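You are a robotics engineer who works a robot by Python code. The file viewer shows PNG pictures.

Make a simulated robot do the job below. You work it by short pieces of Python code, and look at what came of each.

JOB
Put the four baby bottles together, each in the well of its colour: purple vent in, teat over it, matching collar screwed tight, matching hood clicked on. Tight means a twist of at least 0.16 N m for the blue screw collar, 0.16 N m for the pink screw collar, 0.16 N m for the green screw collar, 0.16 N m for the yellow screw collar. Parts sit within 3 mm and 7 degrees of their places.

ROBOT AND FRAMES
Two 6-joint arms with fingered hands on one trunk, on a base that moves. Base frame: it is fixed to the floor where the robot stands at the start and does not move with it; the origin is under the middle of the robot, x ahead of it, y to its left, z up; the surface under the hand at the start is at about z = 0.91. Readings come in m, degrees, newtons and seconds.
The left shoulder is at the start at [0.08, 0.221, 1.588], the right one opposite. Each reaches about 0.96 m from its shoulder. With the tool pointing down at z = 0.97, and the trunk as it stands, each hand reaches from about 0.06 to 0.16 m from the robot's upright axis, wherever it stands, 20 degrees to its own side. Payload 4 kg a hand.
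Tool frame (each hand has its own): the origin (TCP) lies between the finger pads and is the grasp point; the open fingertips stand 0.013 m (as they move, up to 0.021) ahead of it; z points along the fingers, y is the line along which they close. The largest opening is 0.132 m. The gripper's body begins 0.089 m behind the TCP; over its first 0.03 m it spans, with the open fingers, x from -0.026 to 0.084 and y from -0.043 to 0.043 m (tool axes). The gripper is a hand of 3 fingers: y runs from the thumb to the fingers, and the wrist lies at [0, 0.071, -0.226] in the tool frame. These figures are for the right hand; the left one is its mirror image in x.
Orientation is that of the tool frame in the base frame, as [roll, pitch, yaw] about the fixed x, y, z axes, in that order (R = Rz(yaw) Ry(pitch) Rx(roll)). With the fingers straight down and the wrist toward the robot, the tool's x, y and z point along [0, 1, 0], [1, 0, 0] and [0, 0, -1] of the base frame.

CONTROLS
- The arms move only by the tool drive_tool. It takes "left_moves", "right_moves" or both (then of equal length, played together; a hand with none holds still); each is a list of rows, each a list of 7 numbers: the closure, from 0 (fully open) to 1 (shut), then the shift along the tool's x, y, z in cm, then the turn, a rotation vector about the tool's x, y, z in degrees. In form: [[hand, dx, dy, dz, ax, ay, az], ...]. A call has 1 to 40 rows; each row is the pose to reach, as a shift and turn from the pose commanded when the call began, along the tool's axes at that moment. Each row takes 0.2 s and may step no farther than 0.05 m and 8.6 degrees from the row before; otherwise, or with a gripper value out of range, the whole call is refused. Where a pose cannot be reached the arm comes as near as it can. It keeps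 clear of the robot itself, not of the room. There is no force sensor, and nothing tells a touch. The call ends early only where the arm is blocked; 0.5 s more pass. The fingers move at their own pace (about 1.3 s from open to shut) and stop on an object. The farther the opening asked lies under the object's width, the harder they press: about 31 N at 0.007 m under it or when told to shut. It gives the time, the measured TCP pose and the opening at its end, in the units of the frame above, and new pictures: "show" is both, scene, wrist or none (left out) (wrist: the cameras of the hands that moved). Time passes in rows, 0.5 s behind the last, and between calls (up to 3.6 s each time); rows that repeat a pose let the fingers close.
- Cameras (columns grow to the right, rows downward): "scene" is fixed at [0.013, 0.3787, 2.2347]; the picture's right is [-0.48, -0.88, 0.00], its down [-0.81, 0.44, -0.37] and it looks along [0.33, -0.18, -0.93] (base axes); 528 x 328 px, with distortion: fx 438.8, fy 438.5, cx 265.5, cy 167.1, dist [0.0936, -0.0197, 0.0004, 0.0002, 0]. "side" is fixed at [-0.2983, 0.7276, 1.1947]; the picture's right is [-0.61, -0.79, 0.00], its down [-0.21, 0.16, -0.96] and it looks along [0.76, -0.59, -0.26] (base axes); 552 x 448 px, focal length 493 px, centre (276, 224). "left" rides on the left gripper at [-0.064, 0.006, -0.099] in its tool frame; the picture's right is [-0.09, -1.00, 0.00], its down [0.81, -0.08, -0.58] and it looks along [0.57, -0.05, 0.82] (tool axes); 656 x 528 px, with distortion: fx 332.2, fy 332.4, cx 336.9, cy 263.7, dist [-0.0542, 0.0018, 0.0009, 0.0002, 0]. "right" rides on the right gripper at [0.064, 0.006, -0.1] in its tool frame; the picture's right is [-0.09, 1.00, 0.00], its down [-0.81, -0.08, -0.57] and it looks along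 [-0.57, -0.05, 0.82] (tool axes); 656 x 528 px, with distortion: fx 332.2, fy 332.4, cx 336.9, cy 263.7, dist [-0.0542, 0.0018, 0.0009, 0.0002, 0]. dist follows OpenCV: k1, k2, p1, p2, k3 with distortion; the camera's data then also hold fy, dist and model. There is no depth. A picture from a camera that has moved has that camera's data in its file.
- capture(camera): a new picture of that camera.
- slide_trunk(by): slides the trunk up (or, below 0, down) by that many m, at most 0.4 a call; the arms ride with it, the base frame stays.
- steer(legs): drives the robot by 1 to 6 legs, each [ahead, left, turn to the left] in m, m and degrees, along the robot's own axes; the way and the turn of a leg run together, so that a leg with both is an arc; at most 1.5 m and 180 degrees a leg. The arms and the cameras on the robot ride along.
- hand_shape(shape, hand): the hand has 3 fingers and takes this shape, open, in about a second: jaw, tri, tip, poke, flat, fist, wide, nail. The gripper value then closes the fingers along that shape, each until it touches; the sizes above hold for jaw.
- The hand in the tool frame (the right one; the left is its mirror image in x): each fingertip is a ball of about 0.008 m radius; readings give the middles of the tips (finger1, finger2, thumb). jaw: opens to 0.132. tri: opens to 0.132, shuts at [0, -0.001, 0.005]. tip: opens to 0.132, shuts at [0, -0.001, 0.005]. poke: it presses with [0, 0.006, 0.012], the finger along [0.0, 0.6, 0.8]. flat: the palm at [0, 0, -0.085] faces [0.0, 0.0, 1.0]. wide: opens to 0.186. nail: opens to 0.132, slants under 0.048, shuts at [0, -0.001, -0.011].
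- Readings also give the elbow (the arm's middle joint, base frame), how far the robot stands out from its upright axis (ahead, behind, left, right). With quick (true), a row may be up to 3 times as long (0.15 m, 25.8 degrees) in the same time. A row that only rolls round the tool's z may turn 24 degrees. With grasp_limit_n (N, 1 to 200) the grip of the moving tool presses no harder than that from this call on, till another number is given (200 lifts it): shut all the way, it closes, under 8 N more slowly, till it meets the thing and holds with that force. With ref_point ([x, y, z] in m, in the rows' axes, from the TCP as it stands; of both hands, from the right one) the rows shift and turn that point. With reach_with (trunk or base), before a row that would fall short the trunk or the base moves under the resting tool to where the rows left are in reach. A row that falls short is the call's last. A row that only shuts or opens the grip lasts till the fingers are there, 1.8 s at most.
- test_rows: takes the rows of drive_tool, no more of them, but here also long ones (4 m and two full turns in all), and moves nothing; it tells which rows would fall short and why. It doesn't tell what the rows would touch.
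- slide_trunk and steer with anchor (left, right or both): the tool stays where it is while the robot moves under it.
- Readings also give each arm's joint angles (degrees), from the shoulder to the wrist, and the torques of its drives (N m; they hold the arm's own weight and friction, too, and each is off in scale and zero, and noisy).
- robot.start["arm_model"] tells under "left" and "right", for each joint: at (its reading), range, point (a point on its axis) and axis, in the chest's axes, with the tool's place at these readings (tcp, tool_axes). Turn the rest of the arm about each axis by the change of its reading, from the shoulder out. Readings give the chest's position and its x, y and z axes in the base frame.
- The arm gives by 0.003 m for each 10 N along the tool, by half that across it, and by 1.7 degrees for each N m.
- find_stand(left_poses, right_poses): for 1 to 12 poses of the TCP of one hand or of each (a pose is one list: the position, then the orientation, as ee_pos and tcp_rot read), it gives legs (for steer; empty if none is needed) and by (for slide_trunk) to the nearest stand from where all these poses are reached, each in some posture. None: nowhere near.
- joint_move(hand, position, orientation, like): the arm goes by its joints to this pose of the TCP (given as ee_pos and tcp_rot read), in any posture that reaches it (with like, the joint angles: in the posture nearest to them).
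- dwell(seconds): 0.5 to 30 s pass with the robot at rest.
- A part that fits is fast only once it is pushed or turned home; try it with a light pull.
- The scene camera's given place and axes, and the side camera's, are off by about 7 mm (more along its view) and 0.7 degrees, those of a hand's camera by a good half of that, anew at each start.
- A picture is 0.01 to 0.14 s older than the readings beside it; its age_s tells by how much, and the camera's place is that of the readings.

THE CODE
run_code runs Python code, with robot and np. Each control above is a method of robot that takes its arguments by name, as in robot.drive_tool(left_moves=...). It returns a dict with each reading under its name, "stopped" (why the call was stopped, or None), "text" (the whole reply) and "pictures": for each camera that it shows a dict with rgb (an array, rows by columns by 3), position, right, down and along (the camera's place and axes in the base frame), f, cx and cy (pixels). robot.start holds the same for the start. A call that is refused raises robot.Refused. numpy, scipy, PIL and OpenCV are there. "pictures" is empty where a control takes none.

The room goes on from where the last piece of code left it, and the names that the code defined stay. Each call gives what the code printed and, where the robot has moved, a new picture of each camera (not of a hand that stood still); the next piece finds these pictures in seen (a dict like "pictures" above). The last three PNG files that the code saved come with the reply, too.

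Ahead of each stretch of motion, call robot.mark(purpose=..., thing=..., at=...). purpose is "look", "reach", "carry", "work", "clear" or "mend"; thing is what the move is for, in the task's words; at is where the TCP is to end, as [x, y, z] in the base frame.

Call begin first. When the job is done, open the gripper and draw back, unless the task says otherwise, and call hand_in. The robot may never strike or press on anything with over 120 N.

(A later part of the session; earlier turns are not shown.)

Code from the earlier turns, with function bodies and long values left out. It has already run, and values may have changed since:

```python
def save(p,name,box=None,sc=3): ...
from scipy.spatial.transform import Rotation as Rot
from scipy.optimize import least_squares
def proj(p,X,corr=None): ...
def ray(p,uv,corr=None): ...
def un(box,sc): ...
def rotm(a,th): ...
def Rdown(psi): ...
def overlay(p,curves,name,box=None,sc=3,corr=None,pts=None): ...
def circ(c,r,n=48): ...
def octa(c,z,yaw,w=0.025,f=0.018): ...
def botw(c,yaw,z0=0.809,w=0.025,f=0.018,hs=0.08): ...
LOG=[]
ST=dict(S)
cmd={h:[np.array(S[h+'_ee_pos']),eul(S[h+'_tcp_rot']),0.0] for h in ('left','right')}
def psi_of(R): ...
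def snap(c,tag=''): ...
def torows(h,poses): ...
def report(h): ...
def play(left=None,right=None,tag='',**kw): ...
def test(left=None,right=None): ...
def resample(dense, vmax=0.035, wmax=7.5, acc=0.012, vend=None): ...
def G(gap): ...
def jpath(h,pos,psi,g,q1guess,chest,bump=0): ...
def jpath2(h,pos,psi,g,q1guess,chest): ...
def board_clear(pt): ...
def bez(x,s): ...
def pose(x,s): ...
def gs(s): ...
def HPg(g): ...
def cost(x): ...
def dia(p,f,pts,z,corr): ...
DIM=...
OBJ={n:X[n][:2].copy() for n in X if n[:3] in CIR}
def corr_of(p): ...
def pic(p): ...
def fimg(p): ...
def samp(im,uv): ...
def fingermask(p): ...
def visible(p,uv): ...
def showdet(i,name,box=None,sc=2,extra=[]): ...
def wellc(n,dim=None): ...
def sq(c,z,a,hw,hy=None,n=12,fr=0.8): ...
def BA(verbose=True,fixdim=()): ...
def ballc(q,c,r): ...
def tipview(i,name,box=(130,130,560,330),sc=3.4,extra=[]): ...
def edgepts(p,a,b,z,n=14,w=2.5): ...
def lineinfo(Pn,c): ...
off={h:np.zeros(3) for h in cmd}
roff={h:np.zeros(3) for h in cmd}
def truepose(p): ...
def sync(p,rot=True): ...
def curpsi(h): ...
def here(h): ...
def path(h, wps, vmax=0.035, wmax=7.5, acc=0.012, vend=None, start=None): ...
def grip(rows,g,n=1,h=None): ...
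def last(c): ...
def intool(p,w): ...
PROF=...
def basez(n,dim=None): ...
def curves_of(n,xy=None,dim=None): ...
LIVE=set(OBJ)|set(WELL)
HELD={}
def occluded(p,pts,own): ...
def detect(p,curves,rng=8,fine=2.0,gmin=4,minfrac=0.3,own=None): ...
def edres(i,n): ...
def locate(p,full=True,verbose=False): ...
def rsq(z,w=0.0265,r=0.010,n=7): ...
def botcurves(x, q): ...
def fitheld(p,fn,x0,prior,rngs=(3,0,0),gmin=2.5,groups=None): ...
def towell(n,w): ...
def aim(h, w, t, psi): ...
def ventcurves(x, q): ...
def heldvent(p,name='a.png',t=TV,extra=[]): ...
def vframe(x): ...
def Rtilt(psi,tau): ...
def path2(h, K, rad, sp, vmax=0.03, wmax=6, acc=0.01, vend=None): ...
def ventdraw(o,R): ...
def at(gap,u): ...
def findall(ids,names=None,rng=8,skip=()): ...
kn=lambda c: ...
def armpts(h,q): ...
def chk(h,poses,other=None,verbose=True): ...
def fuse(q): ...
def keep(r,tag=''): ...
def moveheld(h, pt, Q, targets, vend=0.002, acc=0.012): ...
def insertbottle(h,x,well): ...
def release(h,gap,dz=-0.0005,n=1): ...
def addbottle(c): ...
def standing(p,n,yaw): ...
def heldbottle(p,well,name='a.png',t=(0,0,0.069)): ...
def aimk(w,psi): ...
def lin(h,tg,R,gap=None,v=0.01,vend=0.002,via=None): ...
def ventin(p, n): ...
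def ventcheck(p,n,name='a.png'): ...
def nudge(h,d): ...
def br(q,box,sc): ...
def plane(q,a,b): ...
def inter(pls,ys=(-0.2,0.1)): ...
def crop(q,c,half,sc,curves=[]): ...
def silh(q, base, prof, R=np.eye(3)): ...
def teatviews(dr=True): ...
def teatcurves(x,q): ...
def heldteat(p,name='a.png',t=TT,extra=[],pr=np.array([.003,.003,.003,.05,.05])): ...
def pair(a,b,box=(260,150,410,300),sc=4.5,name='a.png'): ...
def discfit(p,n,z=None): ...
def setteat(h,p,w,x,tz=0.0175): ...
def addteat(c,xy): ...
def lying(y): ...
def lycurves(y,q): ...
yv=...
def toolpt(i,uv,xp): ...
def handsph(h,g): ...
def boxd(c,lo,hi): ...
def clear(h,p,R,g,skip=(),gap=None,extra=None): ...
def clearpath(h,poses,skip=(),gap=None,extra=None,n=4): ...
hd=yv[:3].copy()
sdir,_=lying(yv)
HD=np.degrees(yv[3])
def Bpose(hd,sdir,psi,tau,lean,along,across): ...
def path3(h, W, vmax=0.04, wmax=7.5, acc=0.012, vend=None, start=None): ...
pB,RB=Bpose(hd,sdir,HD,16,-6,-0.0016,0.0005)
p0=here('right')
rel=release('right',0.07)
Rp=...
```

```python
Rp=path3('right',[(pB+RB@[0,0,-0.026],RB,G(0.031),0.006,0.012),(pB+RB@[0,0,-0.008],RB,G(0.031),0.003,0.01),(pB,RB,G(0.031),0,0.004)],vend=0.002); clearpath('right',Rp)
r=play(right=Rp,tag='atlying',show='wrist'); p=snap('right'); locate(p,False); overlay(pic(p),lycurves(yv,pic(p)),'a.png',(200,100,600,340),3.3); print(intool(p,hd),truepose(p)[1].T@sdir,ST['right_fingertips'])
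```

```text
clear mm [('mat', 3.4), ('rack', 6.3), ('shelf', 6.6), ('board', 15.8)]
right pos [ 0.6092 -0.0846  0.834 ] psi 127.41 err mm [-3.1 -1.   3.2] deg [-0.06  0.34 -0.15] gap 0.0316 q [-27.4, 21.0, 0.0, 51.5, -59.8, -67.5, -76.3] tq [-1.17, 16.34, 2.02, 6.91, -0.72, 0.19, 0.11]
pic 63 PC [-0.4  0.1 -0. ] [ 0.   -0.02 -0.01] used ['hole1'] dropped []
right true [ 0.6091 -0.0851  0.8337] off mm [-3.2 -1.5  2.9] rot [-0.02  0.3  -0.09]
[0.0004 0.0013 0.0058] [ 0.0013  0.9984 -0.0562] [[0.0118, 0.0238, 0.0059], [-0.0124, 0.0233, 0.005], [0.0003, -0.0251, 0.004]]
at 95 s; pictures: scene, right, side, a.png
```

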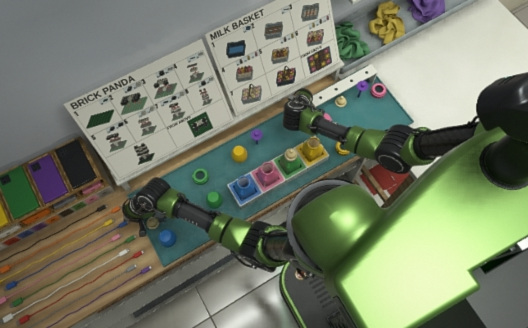

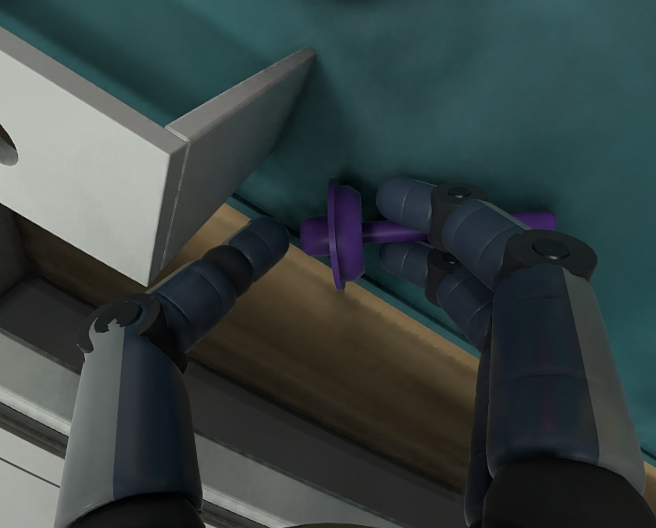

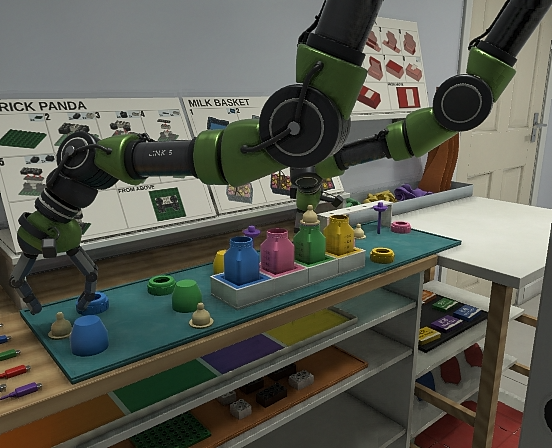

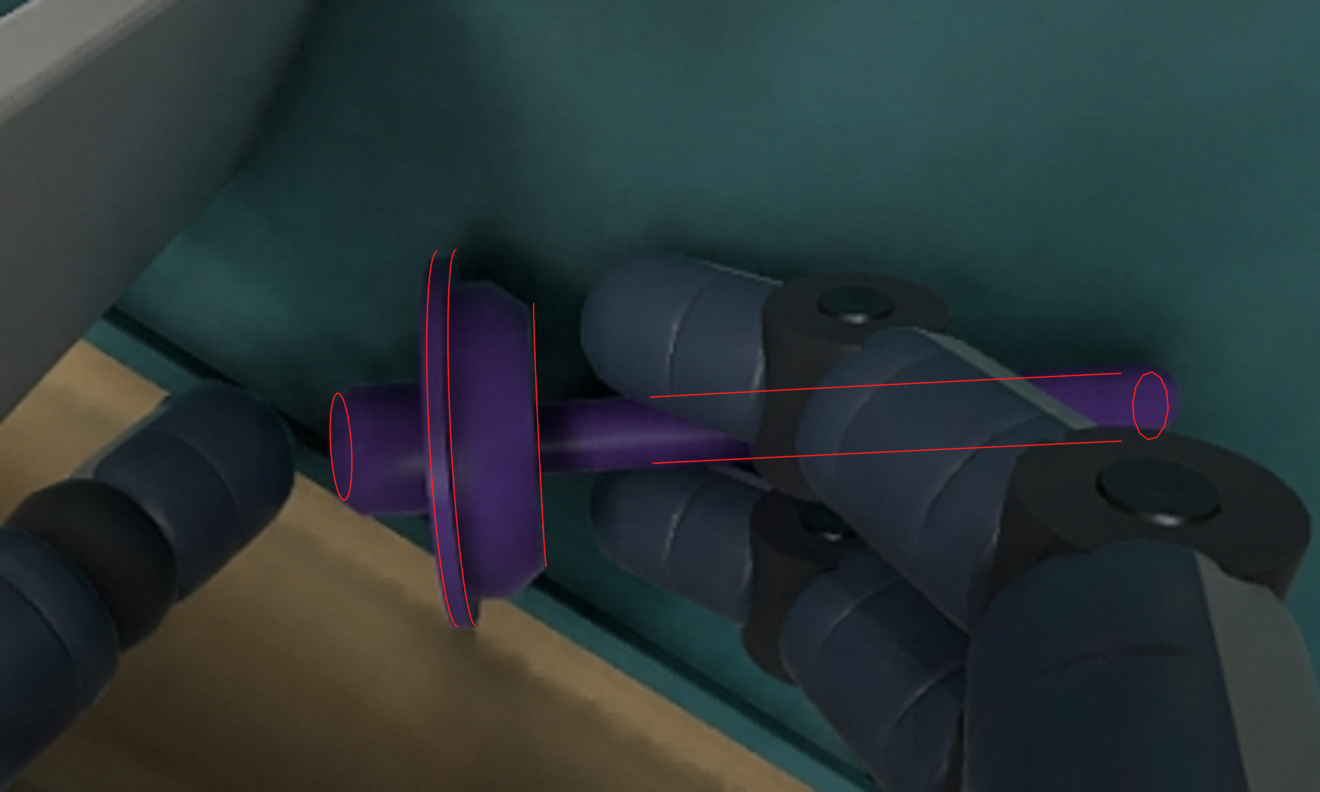

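```python
r=play(right=grip([],1.0,h='right'),tag='griplying',grasp_limit_n=5,show='wrist'); print(ST['right_fingertips'])
if 0.017<ST['right_finger_gap']<0.025:
    o,R=truepose(p); u=np.r_[sdir[:2]/np.linalg.norm(sdir[:2]),0]; p0,R0,g=cmd['right']; Rt=Rot.from_rotvec(roff['right']).as_matrix()@R0; o=here('right')
    Rp=path3('right',[(o+u*0.006+[0,0,0.008],Rt,None,0.004,0.008),(o+u*0.056+[0,0,0.008],Rt,None,0.004,0.018),(o+u*0.062,Rt,None,0,0.005)],vend=0.002); clearpath('right',Rp,gap=0.021)
    robot.mark(purpose='mend',thing='fallen purple vent, out from the shelf',at=list(o+u*0.062))
    r=play(right=Rp,tag='movedlying',show='wrist'); print(ST['right_fingertips']); p=snap('right'); locate(p,False)
```

```text
right pos [ 0.6091 -0.0847  0.8339] psi 127.41 err mm [-3.2 -1.1  3.1] deg [-0.06  0.34 -0.15] gap 0.0174 q [-27.4, 21.0, 0.0, 51.5, -59.8, -67.5, -76.3] tq [-1.82, 14.94, 0.93, 6.97, -0.48, -0.01, 0.16]
[[0.0123, 0.015, 0.0053], [-0.012, 0.0154, 0.0056], [0.0, -0.0219, 0.0042]]
clear mm [('mat', 5.7), ('rack', 6.6), ('shelf', 7.7), ('bot@y', 12.6)]
right pos [ 0.5734 -0.0358  0.8355] psi 127.48 err mm [-0.9 -1.2  4.7] deg [-0.    0.26 -0.05] gap 0.0179 q [-34.6, 19.4, 0.0, 53.9, -58.7, -74.0, -73.4] tq [-1.44, 14.89, 1.3, 6.23, -0.5, 0.02, 0.12]
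[[0.0118, 0.0141, 0.0064], [-0.012, 0.0154, 0.0056], [0.0003, -0.0213, 0.0039]]
pic 66 PC [0. 0. 0.] [0. 0. 0.] used [] dropped []
right true [ 0.5726 -0.036   0.8348] off mm [-1.7 -1.4  4. ] rot [ 0.    0.28 -0.04]
at 98 s; pictures: scene, right, side
```

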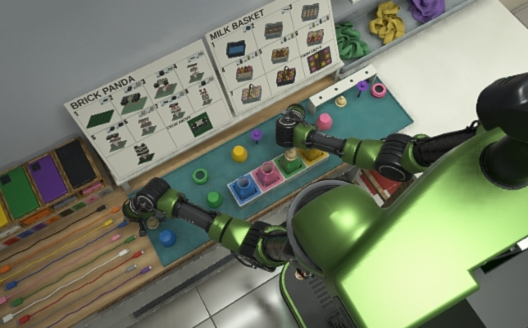

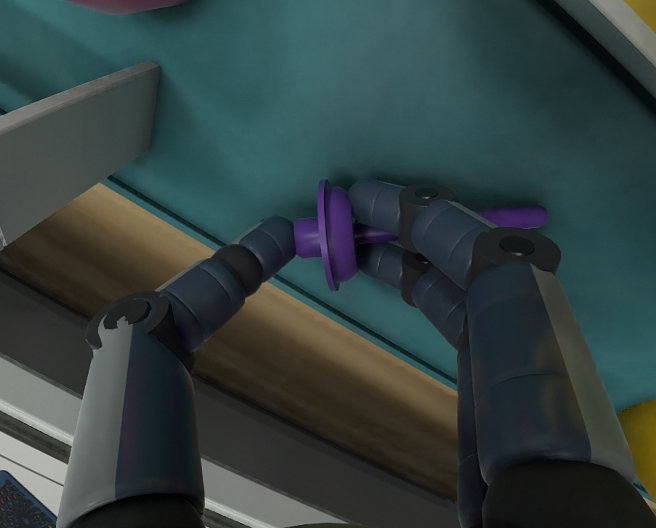

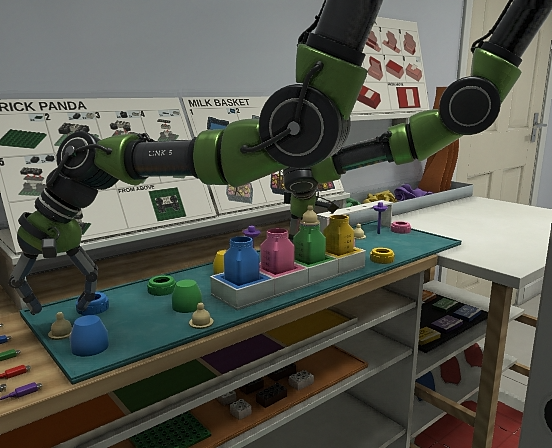

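```python
def fitlying(p,y0,pr=(.003,.003,.001,.06,.02),name='a.png'):
    y0=np.array(y0); fn=lambda x,q:[c for k,c in enumerate(lycurves(np.r_[x,y0[5:]],q)) if k<5]
    x,cs,E=fitheld(p,fn,y0[:5],np.array(pr),rngs=(9,2,0),groups=[[0,1,2],[3,4]],gmin=3); y=np.r_[x,y0[5:]]; s,_=lying(y)
    print('head',x[:3],'heading, drop',np.degrees(x[3:]),'in tool',intool(p,x[:3]),truepose(p)[1].T@s)
    if name: overlay(pic(p),lycurves(y,pic(p)),name,(200,100,600,340),3.3,None,E)
    return y
o,R=truepose(p); y0=yv.copy(); y0[:3]=o+R@[0.0004,-0.0015,0.0058]; y1=fitlying(p,y0,name=None)
hd=np.r_[y1[:2],DIM['Z0']+0.0190]; y1[2]=hd[2]; y1[4]=yv[4]; sdir,_=lying(y1); HD=np.degrees(y1[3])
def Bk(s):
    tau=16+s*(-21-16); return Bpose(hd,sdir,HD,tau,-6*(1-s),-0.0016,0.0012+0.0008*s)
rel=release('right',0.031,dz=0)
Rp=rel+path3('right',[(*Bk(0.33),G(0.031),0.001),(*Bk(0.67),G(0.031),0.001),(*Bk(1),G(0.029))],start=rel[-1],wmax=6); clearpath('right',Rp,gap=0.031,n=6)
if chk('right',Rp):
    r=play(right=Rp,tag='regrip',show='wrist'); p=snap('right'); locate(p,False); y2=fitlying(p,y1); print(ST['right_fingertips'])
```

```text
fit rms px [(0, 24, 0.19), (1, 26, 0.2), (2, 3, 0.2), (3, 2, 0.78), (4, 9, 0.65)]
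head [ 0.5746 -0.0384  0.8302] heading, drop [130.2434  12.9703] in tool [ 0.0004 -0.0017  0.0053] [ 0.0414  0.9977 -0.0538]
clear mm [('mat', 4.2), ('shelf', 13.9), ('bot@y', 14.0), ('teat@g', 20.7), ('rack', 21.7), ('board', 25.7)]
right 27 rows; joint margin 42 at 26 arm gap 0.242 q end [ -18.   30.    0.   44.  -19.  -67. -105.]
right pos [ 0.576  -0.0402  0.8344] psi 130.31 err mm [-1.8 -1.5  3.8] deg [ 0.12 -0.02 -0.08] gap 0.0299 q [-18.5, 27.2, 0.0, 48.7, -18.9, -69.2, -106.0] tq [-1.26, 17.57, 0.57, 7.32, -0.07, 0.06, 0.11]
pic 68 PC [0. 0. 0.] [0. 0. 0.] used [] dropped []
right true [ 0.5757 -0.04    0.8344] off mm [-2.  -1.4  3.8] rot [ 0.14  0.   -0.  ]
fit rms px [(0, 6, 0.49), (1, 2, 0.25), (2, 3, 0.24)]
head [ 0.5699 -0.0349  0.8268] heading, drop [129.0725  12.4836] in tool [0.0011 0.0045 0.0099] [-0.0194  0.8345  0.5507]
[[0.0116, 0.0225, 0.0048], [-0.0125, 0.0234, 0.0052], [-0.0004, -0.0242, 0.0042]]
at 104 s; pictures: scene, right, side, a.png
```

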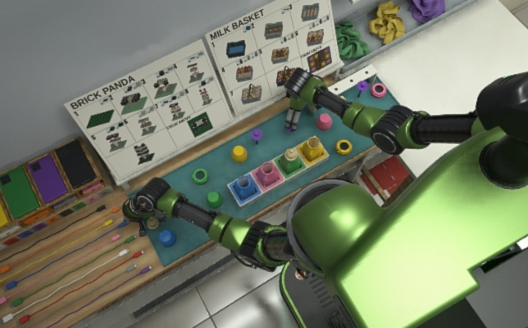

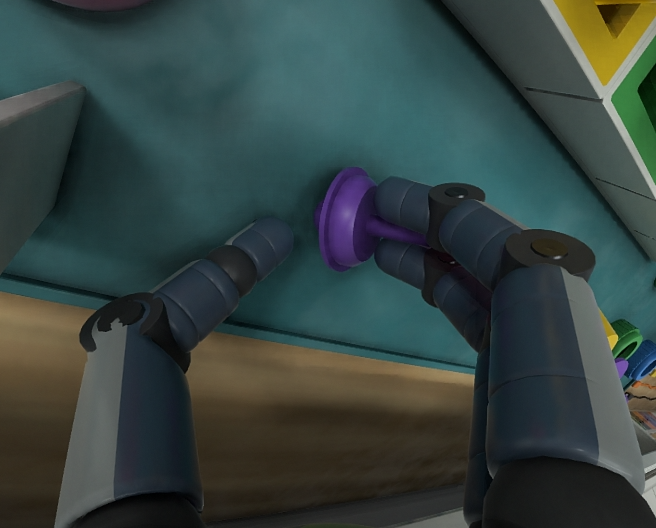

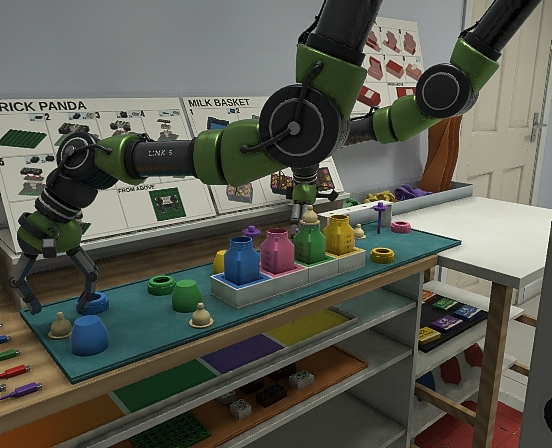

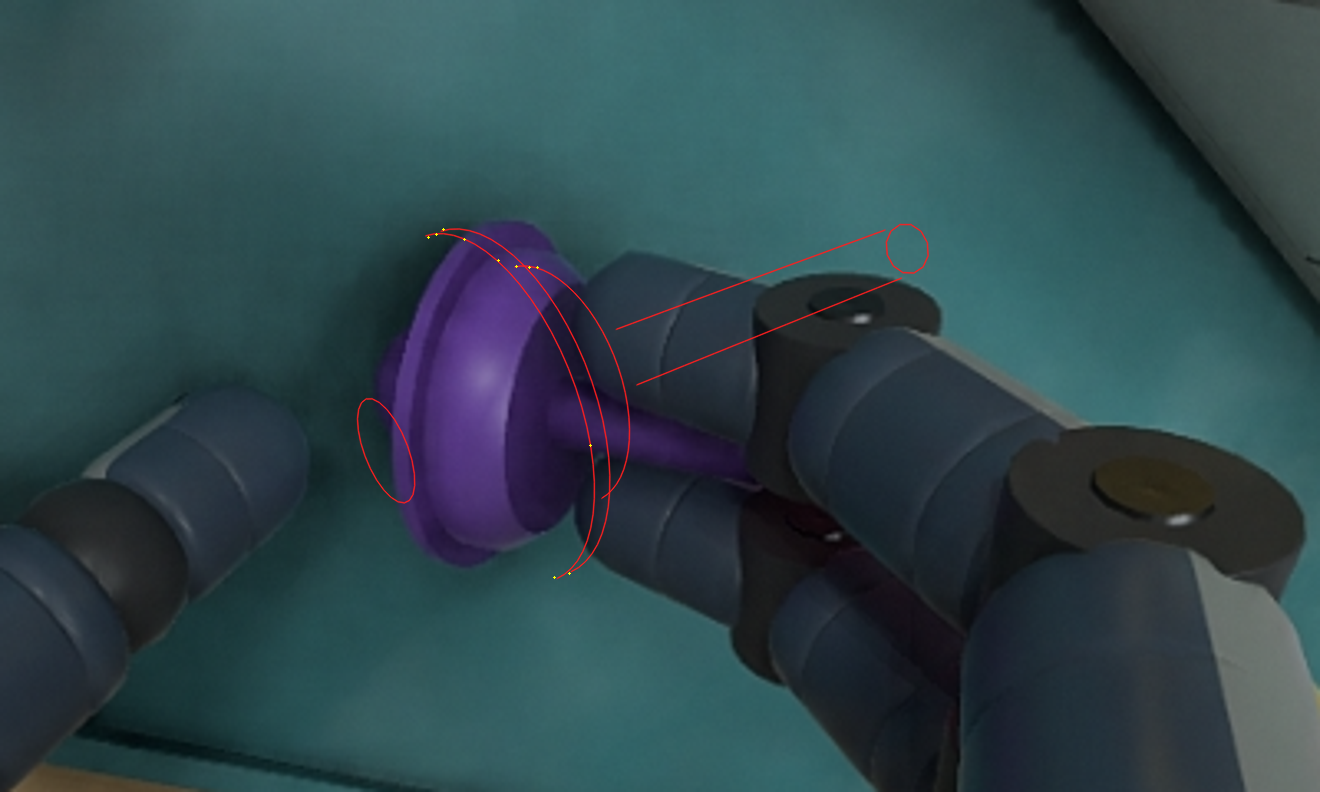

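```python
f33=un((200,100),3.3)
def clickfit(p,y0,cl):
    q=pic(p)
    def f(x):
        y=np.r_[x,y0[5:]]; s,R=lying(y); T=lambda a:np.array(a)@R.T+y[:3]; r=[]
        for (rad,z),us in cl['c'].items():
            c=proj(q,T(circ([0,0,z],rad,500))); r+=[np.linalg.norm(c-u,axis=1).min() for u in us]
        c=proj(q,T(np.outer(np.linspace(0.005,0.076,500),[0,0,1]))); r+=[np.linalg.norm(c-u,axis=1).min() for u in cl['s']]
        return np.array(r)
    o=least_squares(f,y0[:5],x_scale=[1e-3]*3+[.02]*2,diff_step=None); print(np.round(o.fun,1)); return np.r_[o.x,y0[5:]]
cl=dict(c={(DIM['vr'],0.002):[f33(*u) for u in [(510,221),(550,242),(412,420),(432,300),(425,520),(465,567),(492,556)]],(0.0144,0.0099):[f33(*u) for u in [(504,440),(520,340),(560,290),(512,510),(540,534),(570,510)]]},s=[f33(*u) for u in [(570,416),(660,440),(745,462)]])
y0=y1.copy(); y0[4]=np.radians(-20); y2=clickfit(p,y0,cl); s2_,R2=lying(y2); print(y2[:3],np.degrees(y2[3:5]),intool(p,y2[:3]),truepose(p)[1].T@s2_)
print('disc low',y2[2]-DIM['vr']*np.cos(y2[4])-DIM['Z0'],'knob low',y2[2]-0.0113*s2_[2]-0.0068*np.cos(y2[4])-DIM['Z0'])
overlay(pic(p),lycurves(y2,pic(p)),'a.png',(200,100,600,380),3.3); ps=snap('scene'); overlay(pic(ps),lycurves(y2,pic(ps)),'b.png',(255,95,335,155),12);
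```

```text
[1.2 0.6 1.3 2.3 2.9 0.1 0.1 0.9 2.  1.3 1.3 0.3 0.5 0.2 1.6 2.7]
[ 0.5691 -0.0306  0.82  ] [129.8072 -52.1061] [-0.001   0.0055  0.0176] [-0.0091  0.8555 -0.5177]
disc low -0.0015407174434752813 knob low -0.002026289949333071
at 104 s; pictures: a.png, b.png
```

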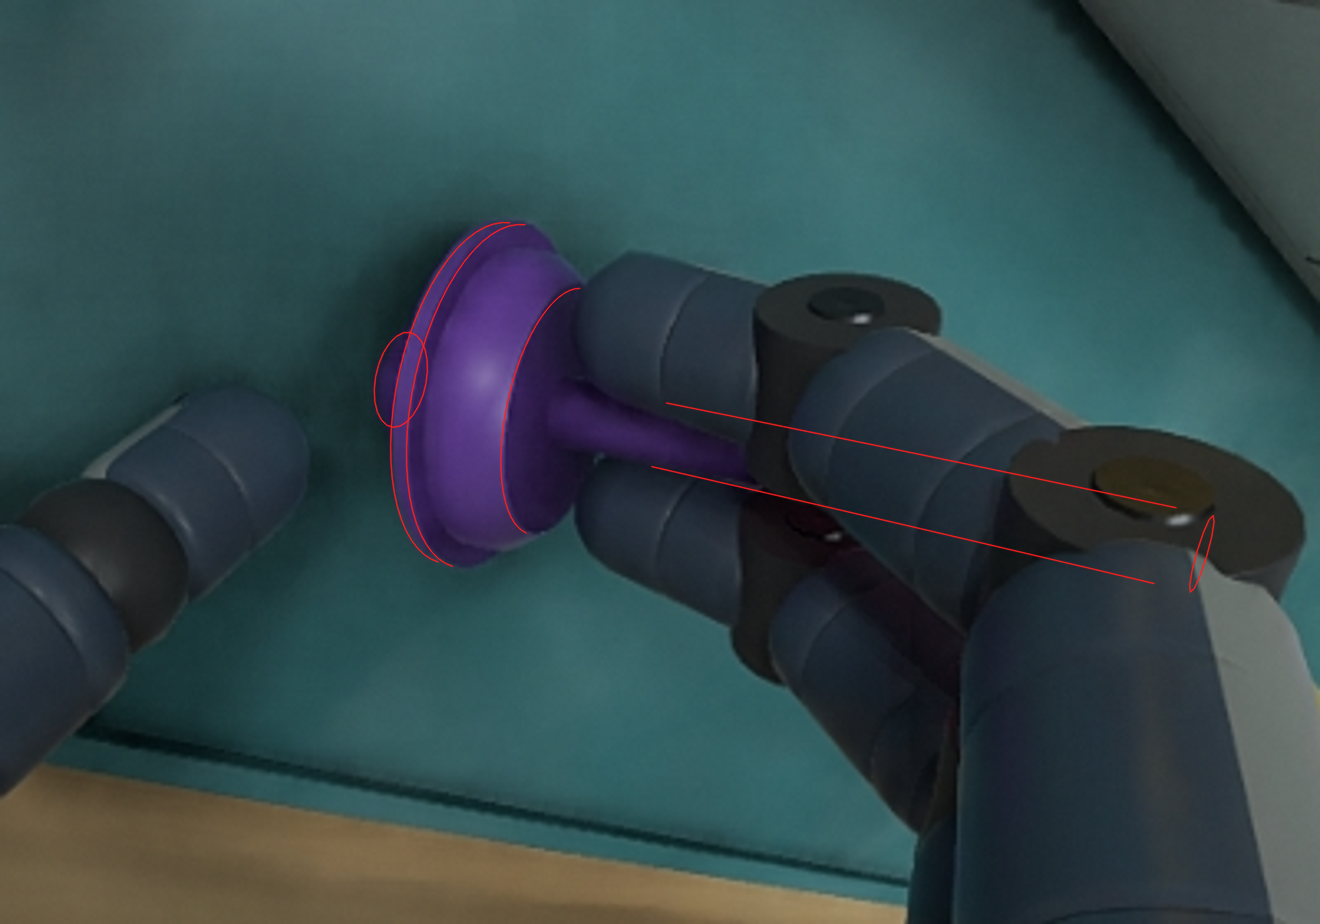

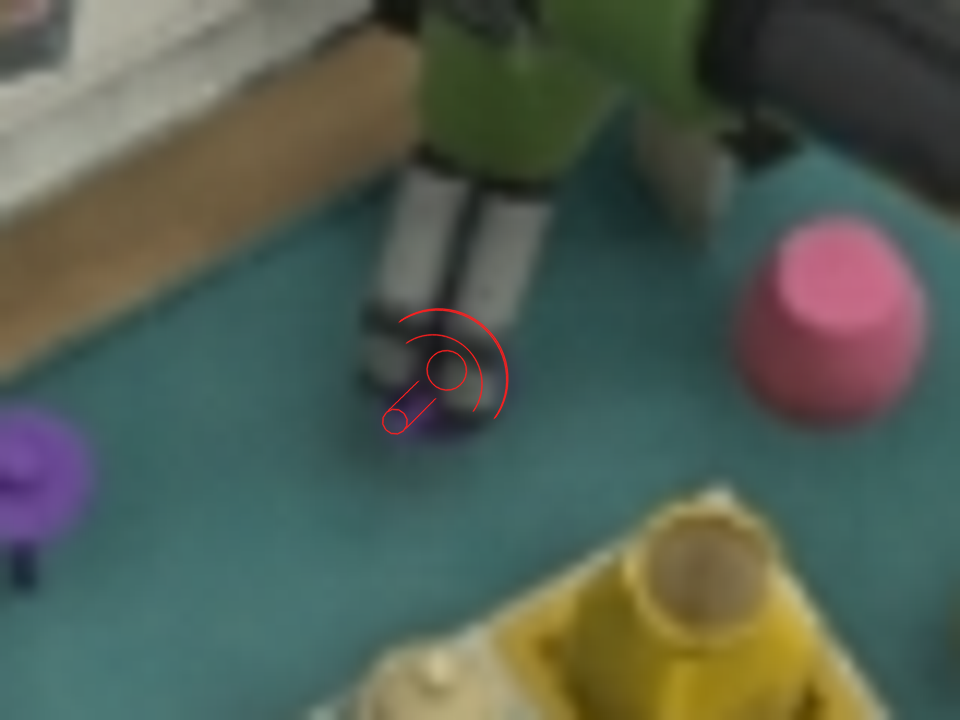

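```python
hdg=np.degrees(y2[3]); u=np.array([np.cos(y2[3]),np.sin(y2[3]),0]); o,R=truepose(p); el=np.radians(49)
piv=np.r_[y2[:2]+u[:2]*DIM['vr']*np.sin(el),DIM['Z0']]; piv[:2]+=R[:2,0]*0.0003; ax=R[:,0]
def rock(deg,fw=0,up=0):
    Q=rotm(ax,np.radians(deg)); return piv+Q@(o-piv)+u*fw+[0,0,up],Q@R
W=[(*rock(11,0.001),None,0.001),(*rock(22,0.002,0.0005),None,0.001),(*rock(32,0.004,0.001),None,0.002),(*rock(32,0.015,0.002),None,0,0.006)]
for w in W: print([np.round([(w[0]+w[1]@t-piv)@u,(w[0]+w[1]@t-piv)[2]],4) for t in ([0,.023,.005],[0,-.024,.004])])
Rp=path3('right',W,wmax=6,acc=0.02); c_=clearpath('right',Rp,n=5)
if chk('right',Rp) and c_>0.002:
    robot.mark(purpose='mend',thing='fallen purple vent, laid flat again',at=list(W[-1][0]))
    r=play(right=Rp,tag='rock',show='wrist'); p=snap('right'); locate(p,False); save(p,'a.png',(200,100,600,380),3.3)
```

```text
[array([0.0029, 0.0292]), array([-0.0435,  0.0221])]
[array([0.0095, 0.0288]), array([-0.0375,  0.0307])]
[array([0.0163, 0.0276]), array([-0.0297,  0.0376])]
[array([0.0273, 0.0286]), array([-0.0187,  0.0386])]
clear mm [('mat', 5.3), ('bot@y', 16.4), ('shelf', 17.2), ('rack', 22.6), ('wells', 24.7)]
right 15 rows; joint margin 38 at 14 arm gap 0.232 q end [-36.  22.   0.  53. -53. -77. -81.]
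right pos [ 0.5536 -0.0154  0.8444] psi 130.30 err mm [-3.1 -1.6  1.4] deg [ 0.17 -0.24  0.12] gap 0.0298 q [-36.0, 20.4, 0.0, 56.6, -52.4, -78.1, -82.0] tq [-1.28, 15.72, 1.21, 6.31, -0.58, -0.01, 0.13]
pic 71 PC [0. 0. 0.] [0. 0. 0.] used [] dropped []
right true [ 0.5536 -0.0158  0.8455] off mm [-3.1 -2.   2.6] rot [ 0.22 -0.15  0.11]
at 108 s; pictures: scene, right, side, a.png
```

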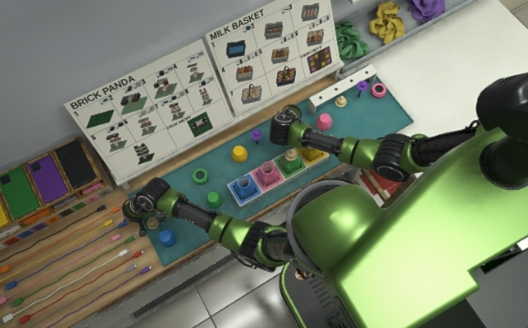

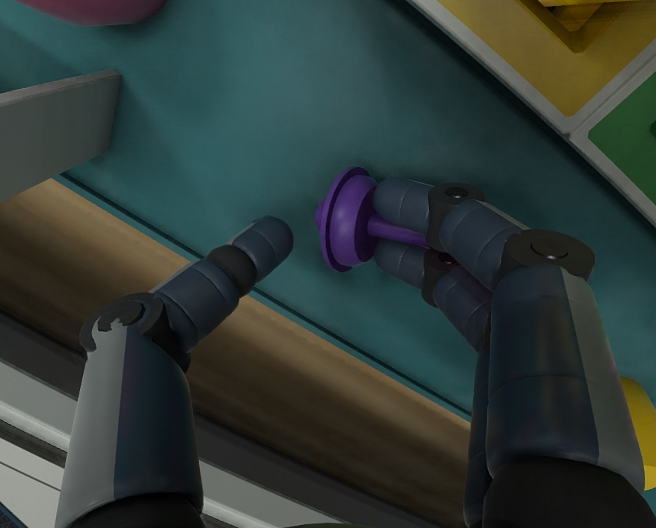

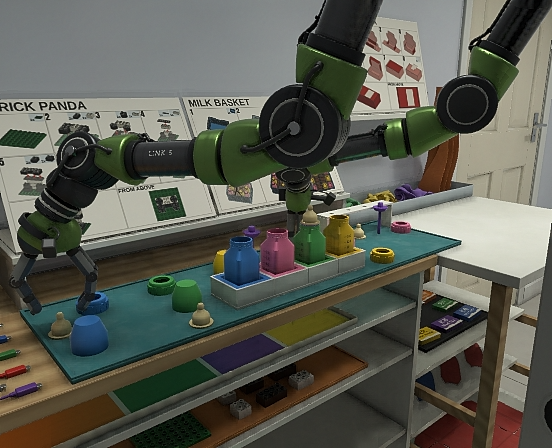

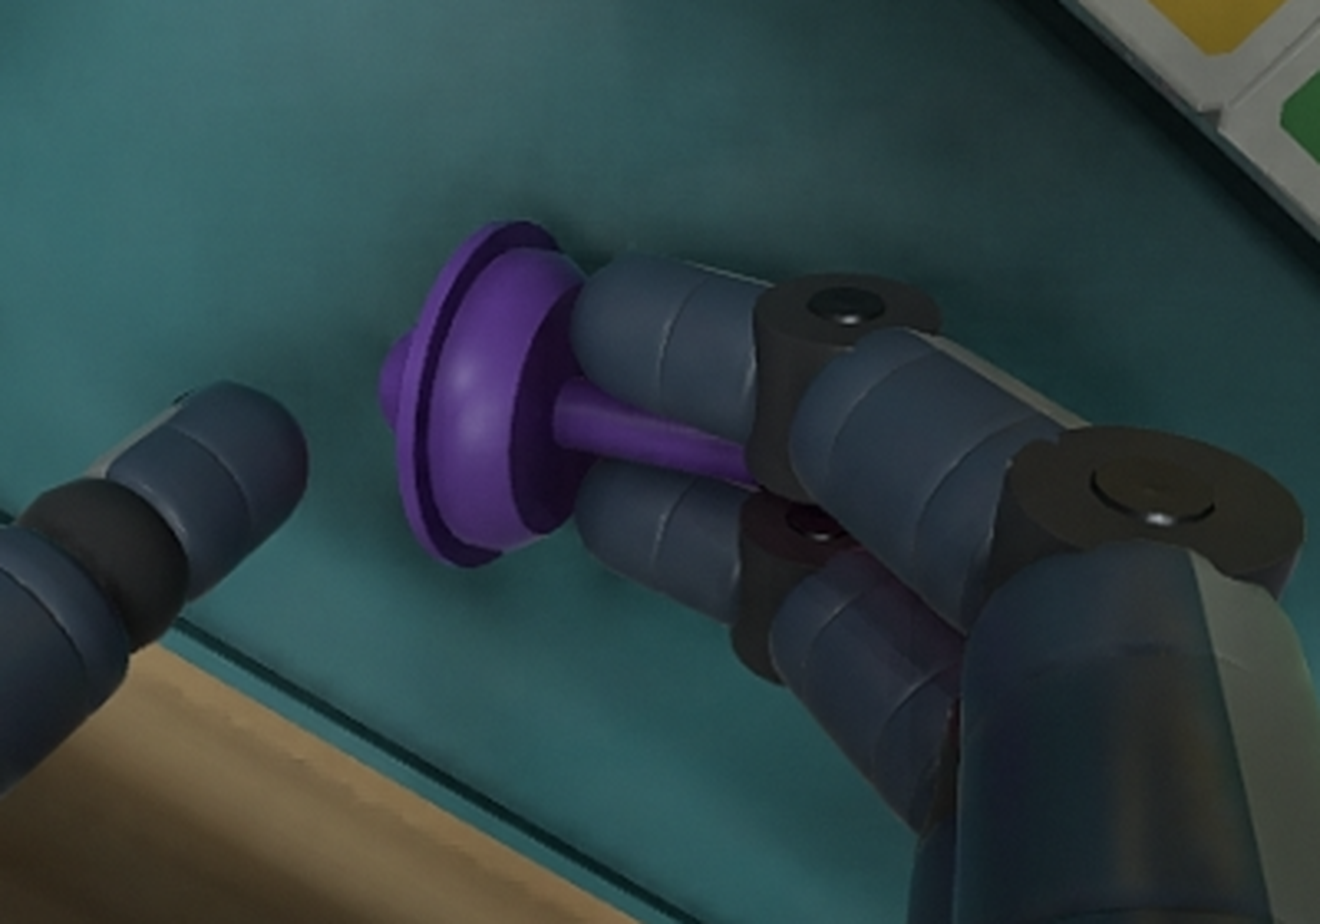

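```python
import inspect
names=[n for n,v in globals().items() if callable(v) and getattr(v,'__module__',None)in(None,'__main__','builtins',globals().get('__name__')) and not n.startswith('_')]
a=snap('right'); b=snap('scene'); c=snap('side')
print(type(a), len(LOG))
save(last('right'),'a.png',None,2)
save(last('scene'),'b.png',None,2.5)
save(last('side'),'c.png',None,2.2)
print(ST)
```

```text
-0.0354, 0.0041]], 'left_joint angles': [34.0, 13.1, 0.0, 73.0, -26.7, -54.9, -134.6], 'left_joint torques': [-0.43, 11.94, 0.39, 8.7, -0.42, 0.38, -0.16], 'left_elbow': [0.1791, 0.2884, 1.1521], 'right_ee_pos': [0.5536, -0.0154, 0.8444], 'right_tcp_rot': [-168.8, 0.5, -139.6], 'right_finger_gap': 0.0298, 'right_shape': 'jaw', 'right_fingertips': [[0.0116, 0.0225, 0.0048], [-0.0125, 0.0234, 0.0052], [-0.0004, -0.0242, 0.0042]], 'right_joint angles': [-36.0, 20.4, 0.0, 56.6, -52.4, -78.1, -82.0], 'right_joint torques': [-1.28, 15.72, 1.21, 6.31, -0.58, -0.01, 0.13], 'right_elbow': [0.2141, -0.1203, 1.1671], 'trunk travel left (down, up)': [-0.76, 0.08], 'robot x, y, heading': [0.001, 0.0013, -0.2], 'stands out': [0.599, 0.29, 0.616, 0.319], 'chest position': [0.0034, 0.0024, 1.5072], 'chest axes': [[1.0, 0.0, -0.0022], [0.0, 1.0, -0.0013], [0.0022, 0.0013, 1.0]], 'pictures': {'scene': {'position': array([0.013 , 0.3787, 2.2347]), 'right': array([-0.4791, -0.8778,  0.    ]), 'down': array([-0.8148,  0.4447, -0.3719]), 'along': array([ 0.3264, -0.1781, -0.9283]), 'f': 438.8, 'cx': 265.5, 'cy': 167.1, 'fy': 438.5, 'dist': array([ 0.0936, -0.0197,  0.0004,  0.0002,  0.    ]), 'model': 'radial', 'age_s': 0.053, 'rgb': array([[[111, 118, 118],
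        [109, 117, 117],
        [109, 116, 117],
        ...,
        [143, 140, 120],
        [143, 141, 121],
        [141, 139, 119]],

       [[111, 117, 116],
        [111, 117, 117],
        [110, 116, 117],
        ...,
        [142, 140, 120],
        [136, 134, 115],
        [129, 127, 109]],

       [[111, 117, 116],
        [112, 117, 117],
        [112, 117, 118],
        ...,
        [129, 126, 109],
        [126, 123, 107],
        [124, 121, 105]],

       ...,

       [[ 92,  78,  58],
        [ 89,  76,  55],
        [ 91,  79,  57],
        ...,
        [ 97, 101,  97],
        [ 98, 103,  99],
        [ 96, 101,  97]],

       [[ 93,  79,  58],
        [ 93,  79,  57],
        [ 94,  81,  58],
        ...,
        [ 97, 101,  97],
        [ 96, 101,  97],
        [ 96, 100,  96]],

       [[ 93,  78,  57],
        [ 93,  79,  57],
        [ 94,  80,  58],
        ...,
        [ 95, 100,  95],
        [ 97, 101,  97],
        [ 96, 100,  96]]], shape=(328, 528, 3), dtype=uint8)}, 'right': {'position': array([0.6866, 0.0108, 1.2463]), 'right': array([ 0.9956, -0.0942, -0.0015]), 'down': array([-0.0763, -0.8145,  0.5751]), 'along': array([-0.0554, -0.5725, -0.8181]), 'f': 332.2, 'cx': 336.9, 'cy': 263.7, 'fy': 332.4, 'dist': array([-0.0542,  0.0018,  0.0009,  0.0002,  0.    ]), 'model': 'radial', 'age_s': 0.037, 'rgb': array([[[ 20,  22,  23],
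        [ 22,  24,  24],
        [ 23,  25,  24],
        ...,
        [112, 114, 109],
        [111, 113, 109],
        [111, 114, 109]],

       [[ 21,  24,  24],
        [ 23,  25,  25],
        [ 21,  23,  23],
        ...,
        [111, 114, 109],
        [111, 113, 109],
        [111, 114, 109]],

       [[ 22,  24,  23],
        [ 21,  23,  23],
        [ 21,  23,  24],
        ...,
        [111, 114, 109],
        [109, 112, 107],
        [109, 112, 107]],

       ...,

       [[ 95,  97,  91],
        [ 91,  94,  89],
        [ 92,  95,  90],
        ...,
        [ 24,  26,  28],
        [ 24,  26,  28],
        [ 26,  28,  29]],

       [[ 92,  95,  90],
        [ 93,  97,  92],
        [ 92,  95,  90],
        ...,
        [ 24,  26,  28],
        [ 25,  27,  29],
        [ 26,  28,  29]],

       [[ 92,  95,  91],
        [ 91,  94,  90],
        [ 92,  95,  90],
        ...,
        [ 23,  25,  27],
        [ 25,  26,  28],
        [ 25,  27,  28]]], shape=(528, 656, 3), dtype=uint8)}, 'left': {'position': array([0.537 , 0.3215, 1.1365]), 'right': array([-0.8851, -0.0532, -0.4623]), 'down': array([-0.3582,  0.7118,  0.6041]), 'along': array([ 0.297 ,  0.7003, -0.6491]), 'f': 332.2, 'cx': 336.9, 'cy': 263.7, 'fy': 332.4, 'dist': array([-0.0542,  0.0018,  0.0009,  0.0002,  0.    ]), 'model': 'radial', 'age_s': 0.017, 'rgb': array([[[ 27,  29,  27],
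        [ 50,  53,  51],
        [ 90,  95,  93],
        ...,
        [ 27,  73,  42],
        [ 28,  74,  42],
        [ 28,  75,  43]],

       [[ 27,  27,  26],
        [ 40,  42,  41],
        [ 79,  84,  83],
        ...,
        [ 28,  75,  43],
        [ 29,  76,  43],
        [ 29,  76,  43]],

       [[ 28,  27,  27],
        [ 32,  34,  34],
        [ 69,  73,  73],
        ...,
        [ 29,  76,  43],
        [ 29,  76,  43],
        [ 30,  78,  45]],

       ...,

       [[104, 109, 114],
        [105, 110, 116],
        [105, 110, 116],
        ...,
        [ 95,  98, 102],
        [ 94,  98, 102],
        [ 94,  98, 102]],

       [[105, 110, 115],
        [105, 110, 116],
        [104, 109, 115],
        ...,
        [ 94,  98, 101],
        [ 95,  98, 101],
        [ 95,  98, 101]],

       [[106, 110, 115],
        [106, 110, 115],
        [106, 110, 115],
        ...,
        [ 93,  97, 100],
        [ 94,  97, 100],
        [ 95,  98, 101]]], shape=(528, 656, 3), dtype=uint8)}, 'side': {'position': array([-0.2983,  0.7276,  1.1947]), 'right': array([-0.6143, -0.7891,  0.    ]), 'down': array([-0.2072,  0.1613, -0.9649]), 'along': array([ 0.7614, -0.5927, -0.2626]), 'f': 493.1, 'cx': 276.0, 'cy': 224.0, 'age_s': 0.119, 'rgb': array([[[116, 119, 120],
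        [113, 117, 118],
        [112, 118, 118],
        ...,
        [131, 128, 111],
        [129, 126, 109],
        [128, 126, 109]],

       [[116, 119, 120],
        [116, 120, 120],
        [115, 120, 121],
        ...,
        [131, 128, 112],
        [130, 127, 111],
        [128, 124, 108]],

       [[117, 120, 121],
        [116, 120, 121],
        [115, 119, 120],
        ...,
        [132, 130, 113],
        [132, 129, 112],
        [131, 127, 110]],

       ...,

       [[102,  50,  13],
        [102,  50,  13],
        [103,  51,  14],
        ...,
        [ 66,  68,  62],
        [ 66,  68,  62],
        [ 66,  67,  62]],

       [[103,  50,  13],
        [103,  51,  13],
        [102,  51,  14],
        ...,
        [ 66,  67,  62],
        [ 66,  68,  62],
        [ 66,  68,  62]],

       [[105,  51,  14],
        [103,  51,  13],
        [103,  51,  14],
        ...,
        [ 66,  66,  61],
        [ 66,  67,  61],
        [ 67,  67,  61]]], shape=(448, 552, 3), dtype=uint8)}}, 'arm_model': {'left': {'at': [17.24, 14.85, 0.0, 90.5, -13.47, -114.82, -18.53], 'range': [[-107.0, 107.0], [-66.0, 124.0], [0.0, 0.0], [2.0, 147.0], [-164.0, 164.0], [-115.0, 115.0], [-172.0, 172.0]], 'point': [[0.0742, 0.2194, 0.1042], [0.0746, 0.2195, 0.0006], [0.1025, 0.2281, -0.1081], [0.2026, 0.2591, -0.3517], [0.313, 0.2934, -0.3589], [0.527, 0.3598, -0.2965], [0.5114, 0.3704, -0.3639]], 'axis': [[-0.0034, -0.0009, 1.0], [0.2963, -0.9551, 0.0002], [0.0, 0.0, 0.0], [0.2963, -0.9551, 0.0002], [-0.9201, -0.2855, -0.2682], [0.3479, -0.9103, -0.2242], [0.2227, -0.1521, 0.963]], 'slides': [False, False, False, False, False, False, False], 'tcp': [0.5669, 0.3998, -0.5261], 'tool_axes': [[-0.0403, 0.9855, 0.165], [0.8893, -0.0399, 0.4555], [0.4555, 0.1651, -0.8748]]}, 'right':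 {'at': [-13.99, 69.99, 0.0, 5.95, 9.82, -114.7, 14.97], 'range': [[-107.0, 107.0], [-66.0, 124.0], [0.0, 0.0], [2.0, 147.0], [-164.0, 164.0], [-115.0, 115.0], [-172.0, 172.0]], 'point': [[0.0742, -0.2223, 0.1038], [0.0746, -0.2222, 0.0002], [0.1773, -0.1966, -0.0379], [0.4294, -0.1338, -0.0911], [0.5237, -0.1103, -0.1542], [0.7428, -0.0557, -0.2099], [0.698, -0.0557, -0.2637]], 'axis': [[0.0034, 0.0009, -1.0], [0.2418, -0.9703, 0.0], [0.0, 0.0, 0.0], [0.2418, -0.9703, 0.0], [0.9421, 0.2347, -0.2395], [0.1986, -0.966, -0.1656], [-0.6392, 0.0004, -0.769]], 'slides': [False, False, False, False, False, False, False], 'tcp': [0.6731, -0.0556, -0.4358], 'tool_axes': [[0.0, 1.0, 0.0006], [1.0, 0.0, 0.0047], [0.0047, 0.0006, -1.0]]}}, "left joints allow a turn about the tool's z of": [20.0, -120.0], "right joints allow a turn about the tool's z of": [270.0, -70.0], 'taken': ''}
at 108 s; pictures: a.png, b.png, c.png
```

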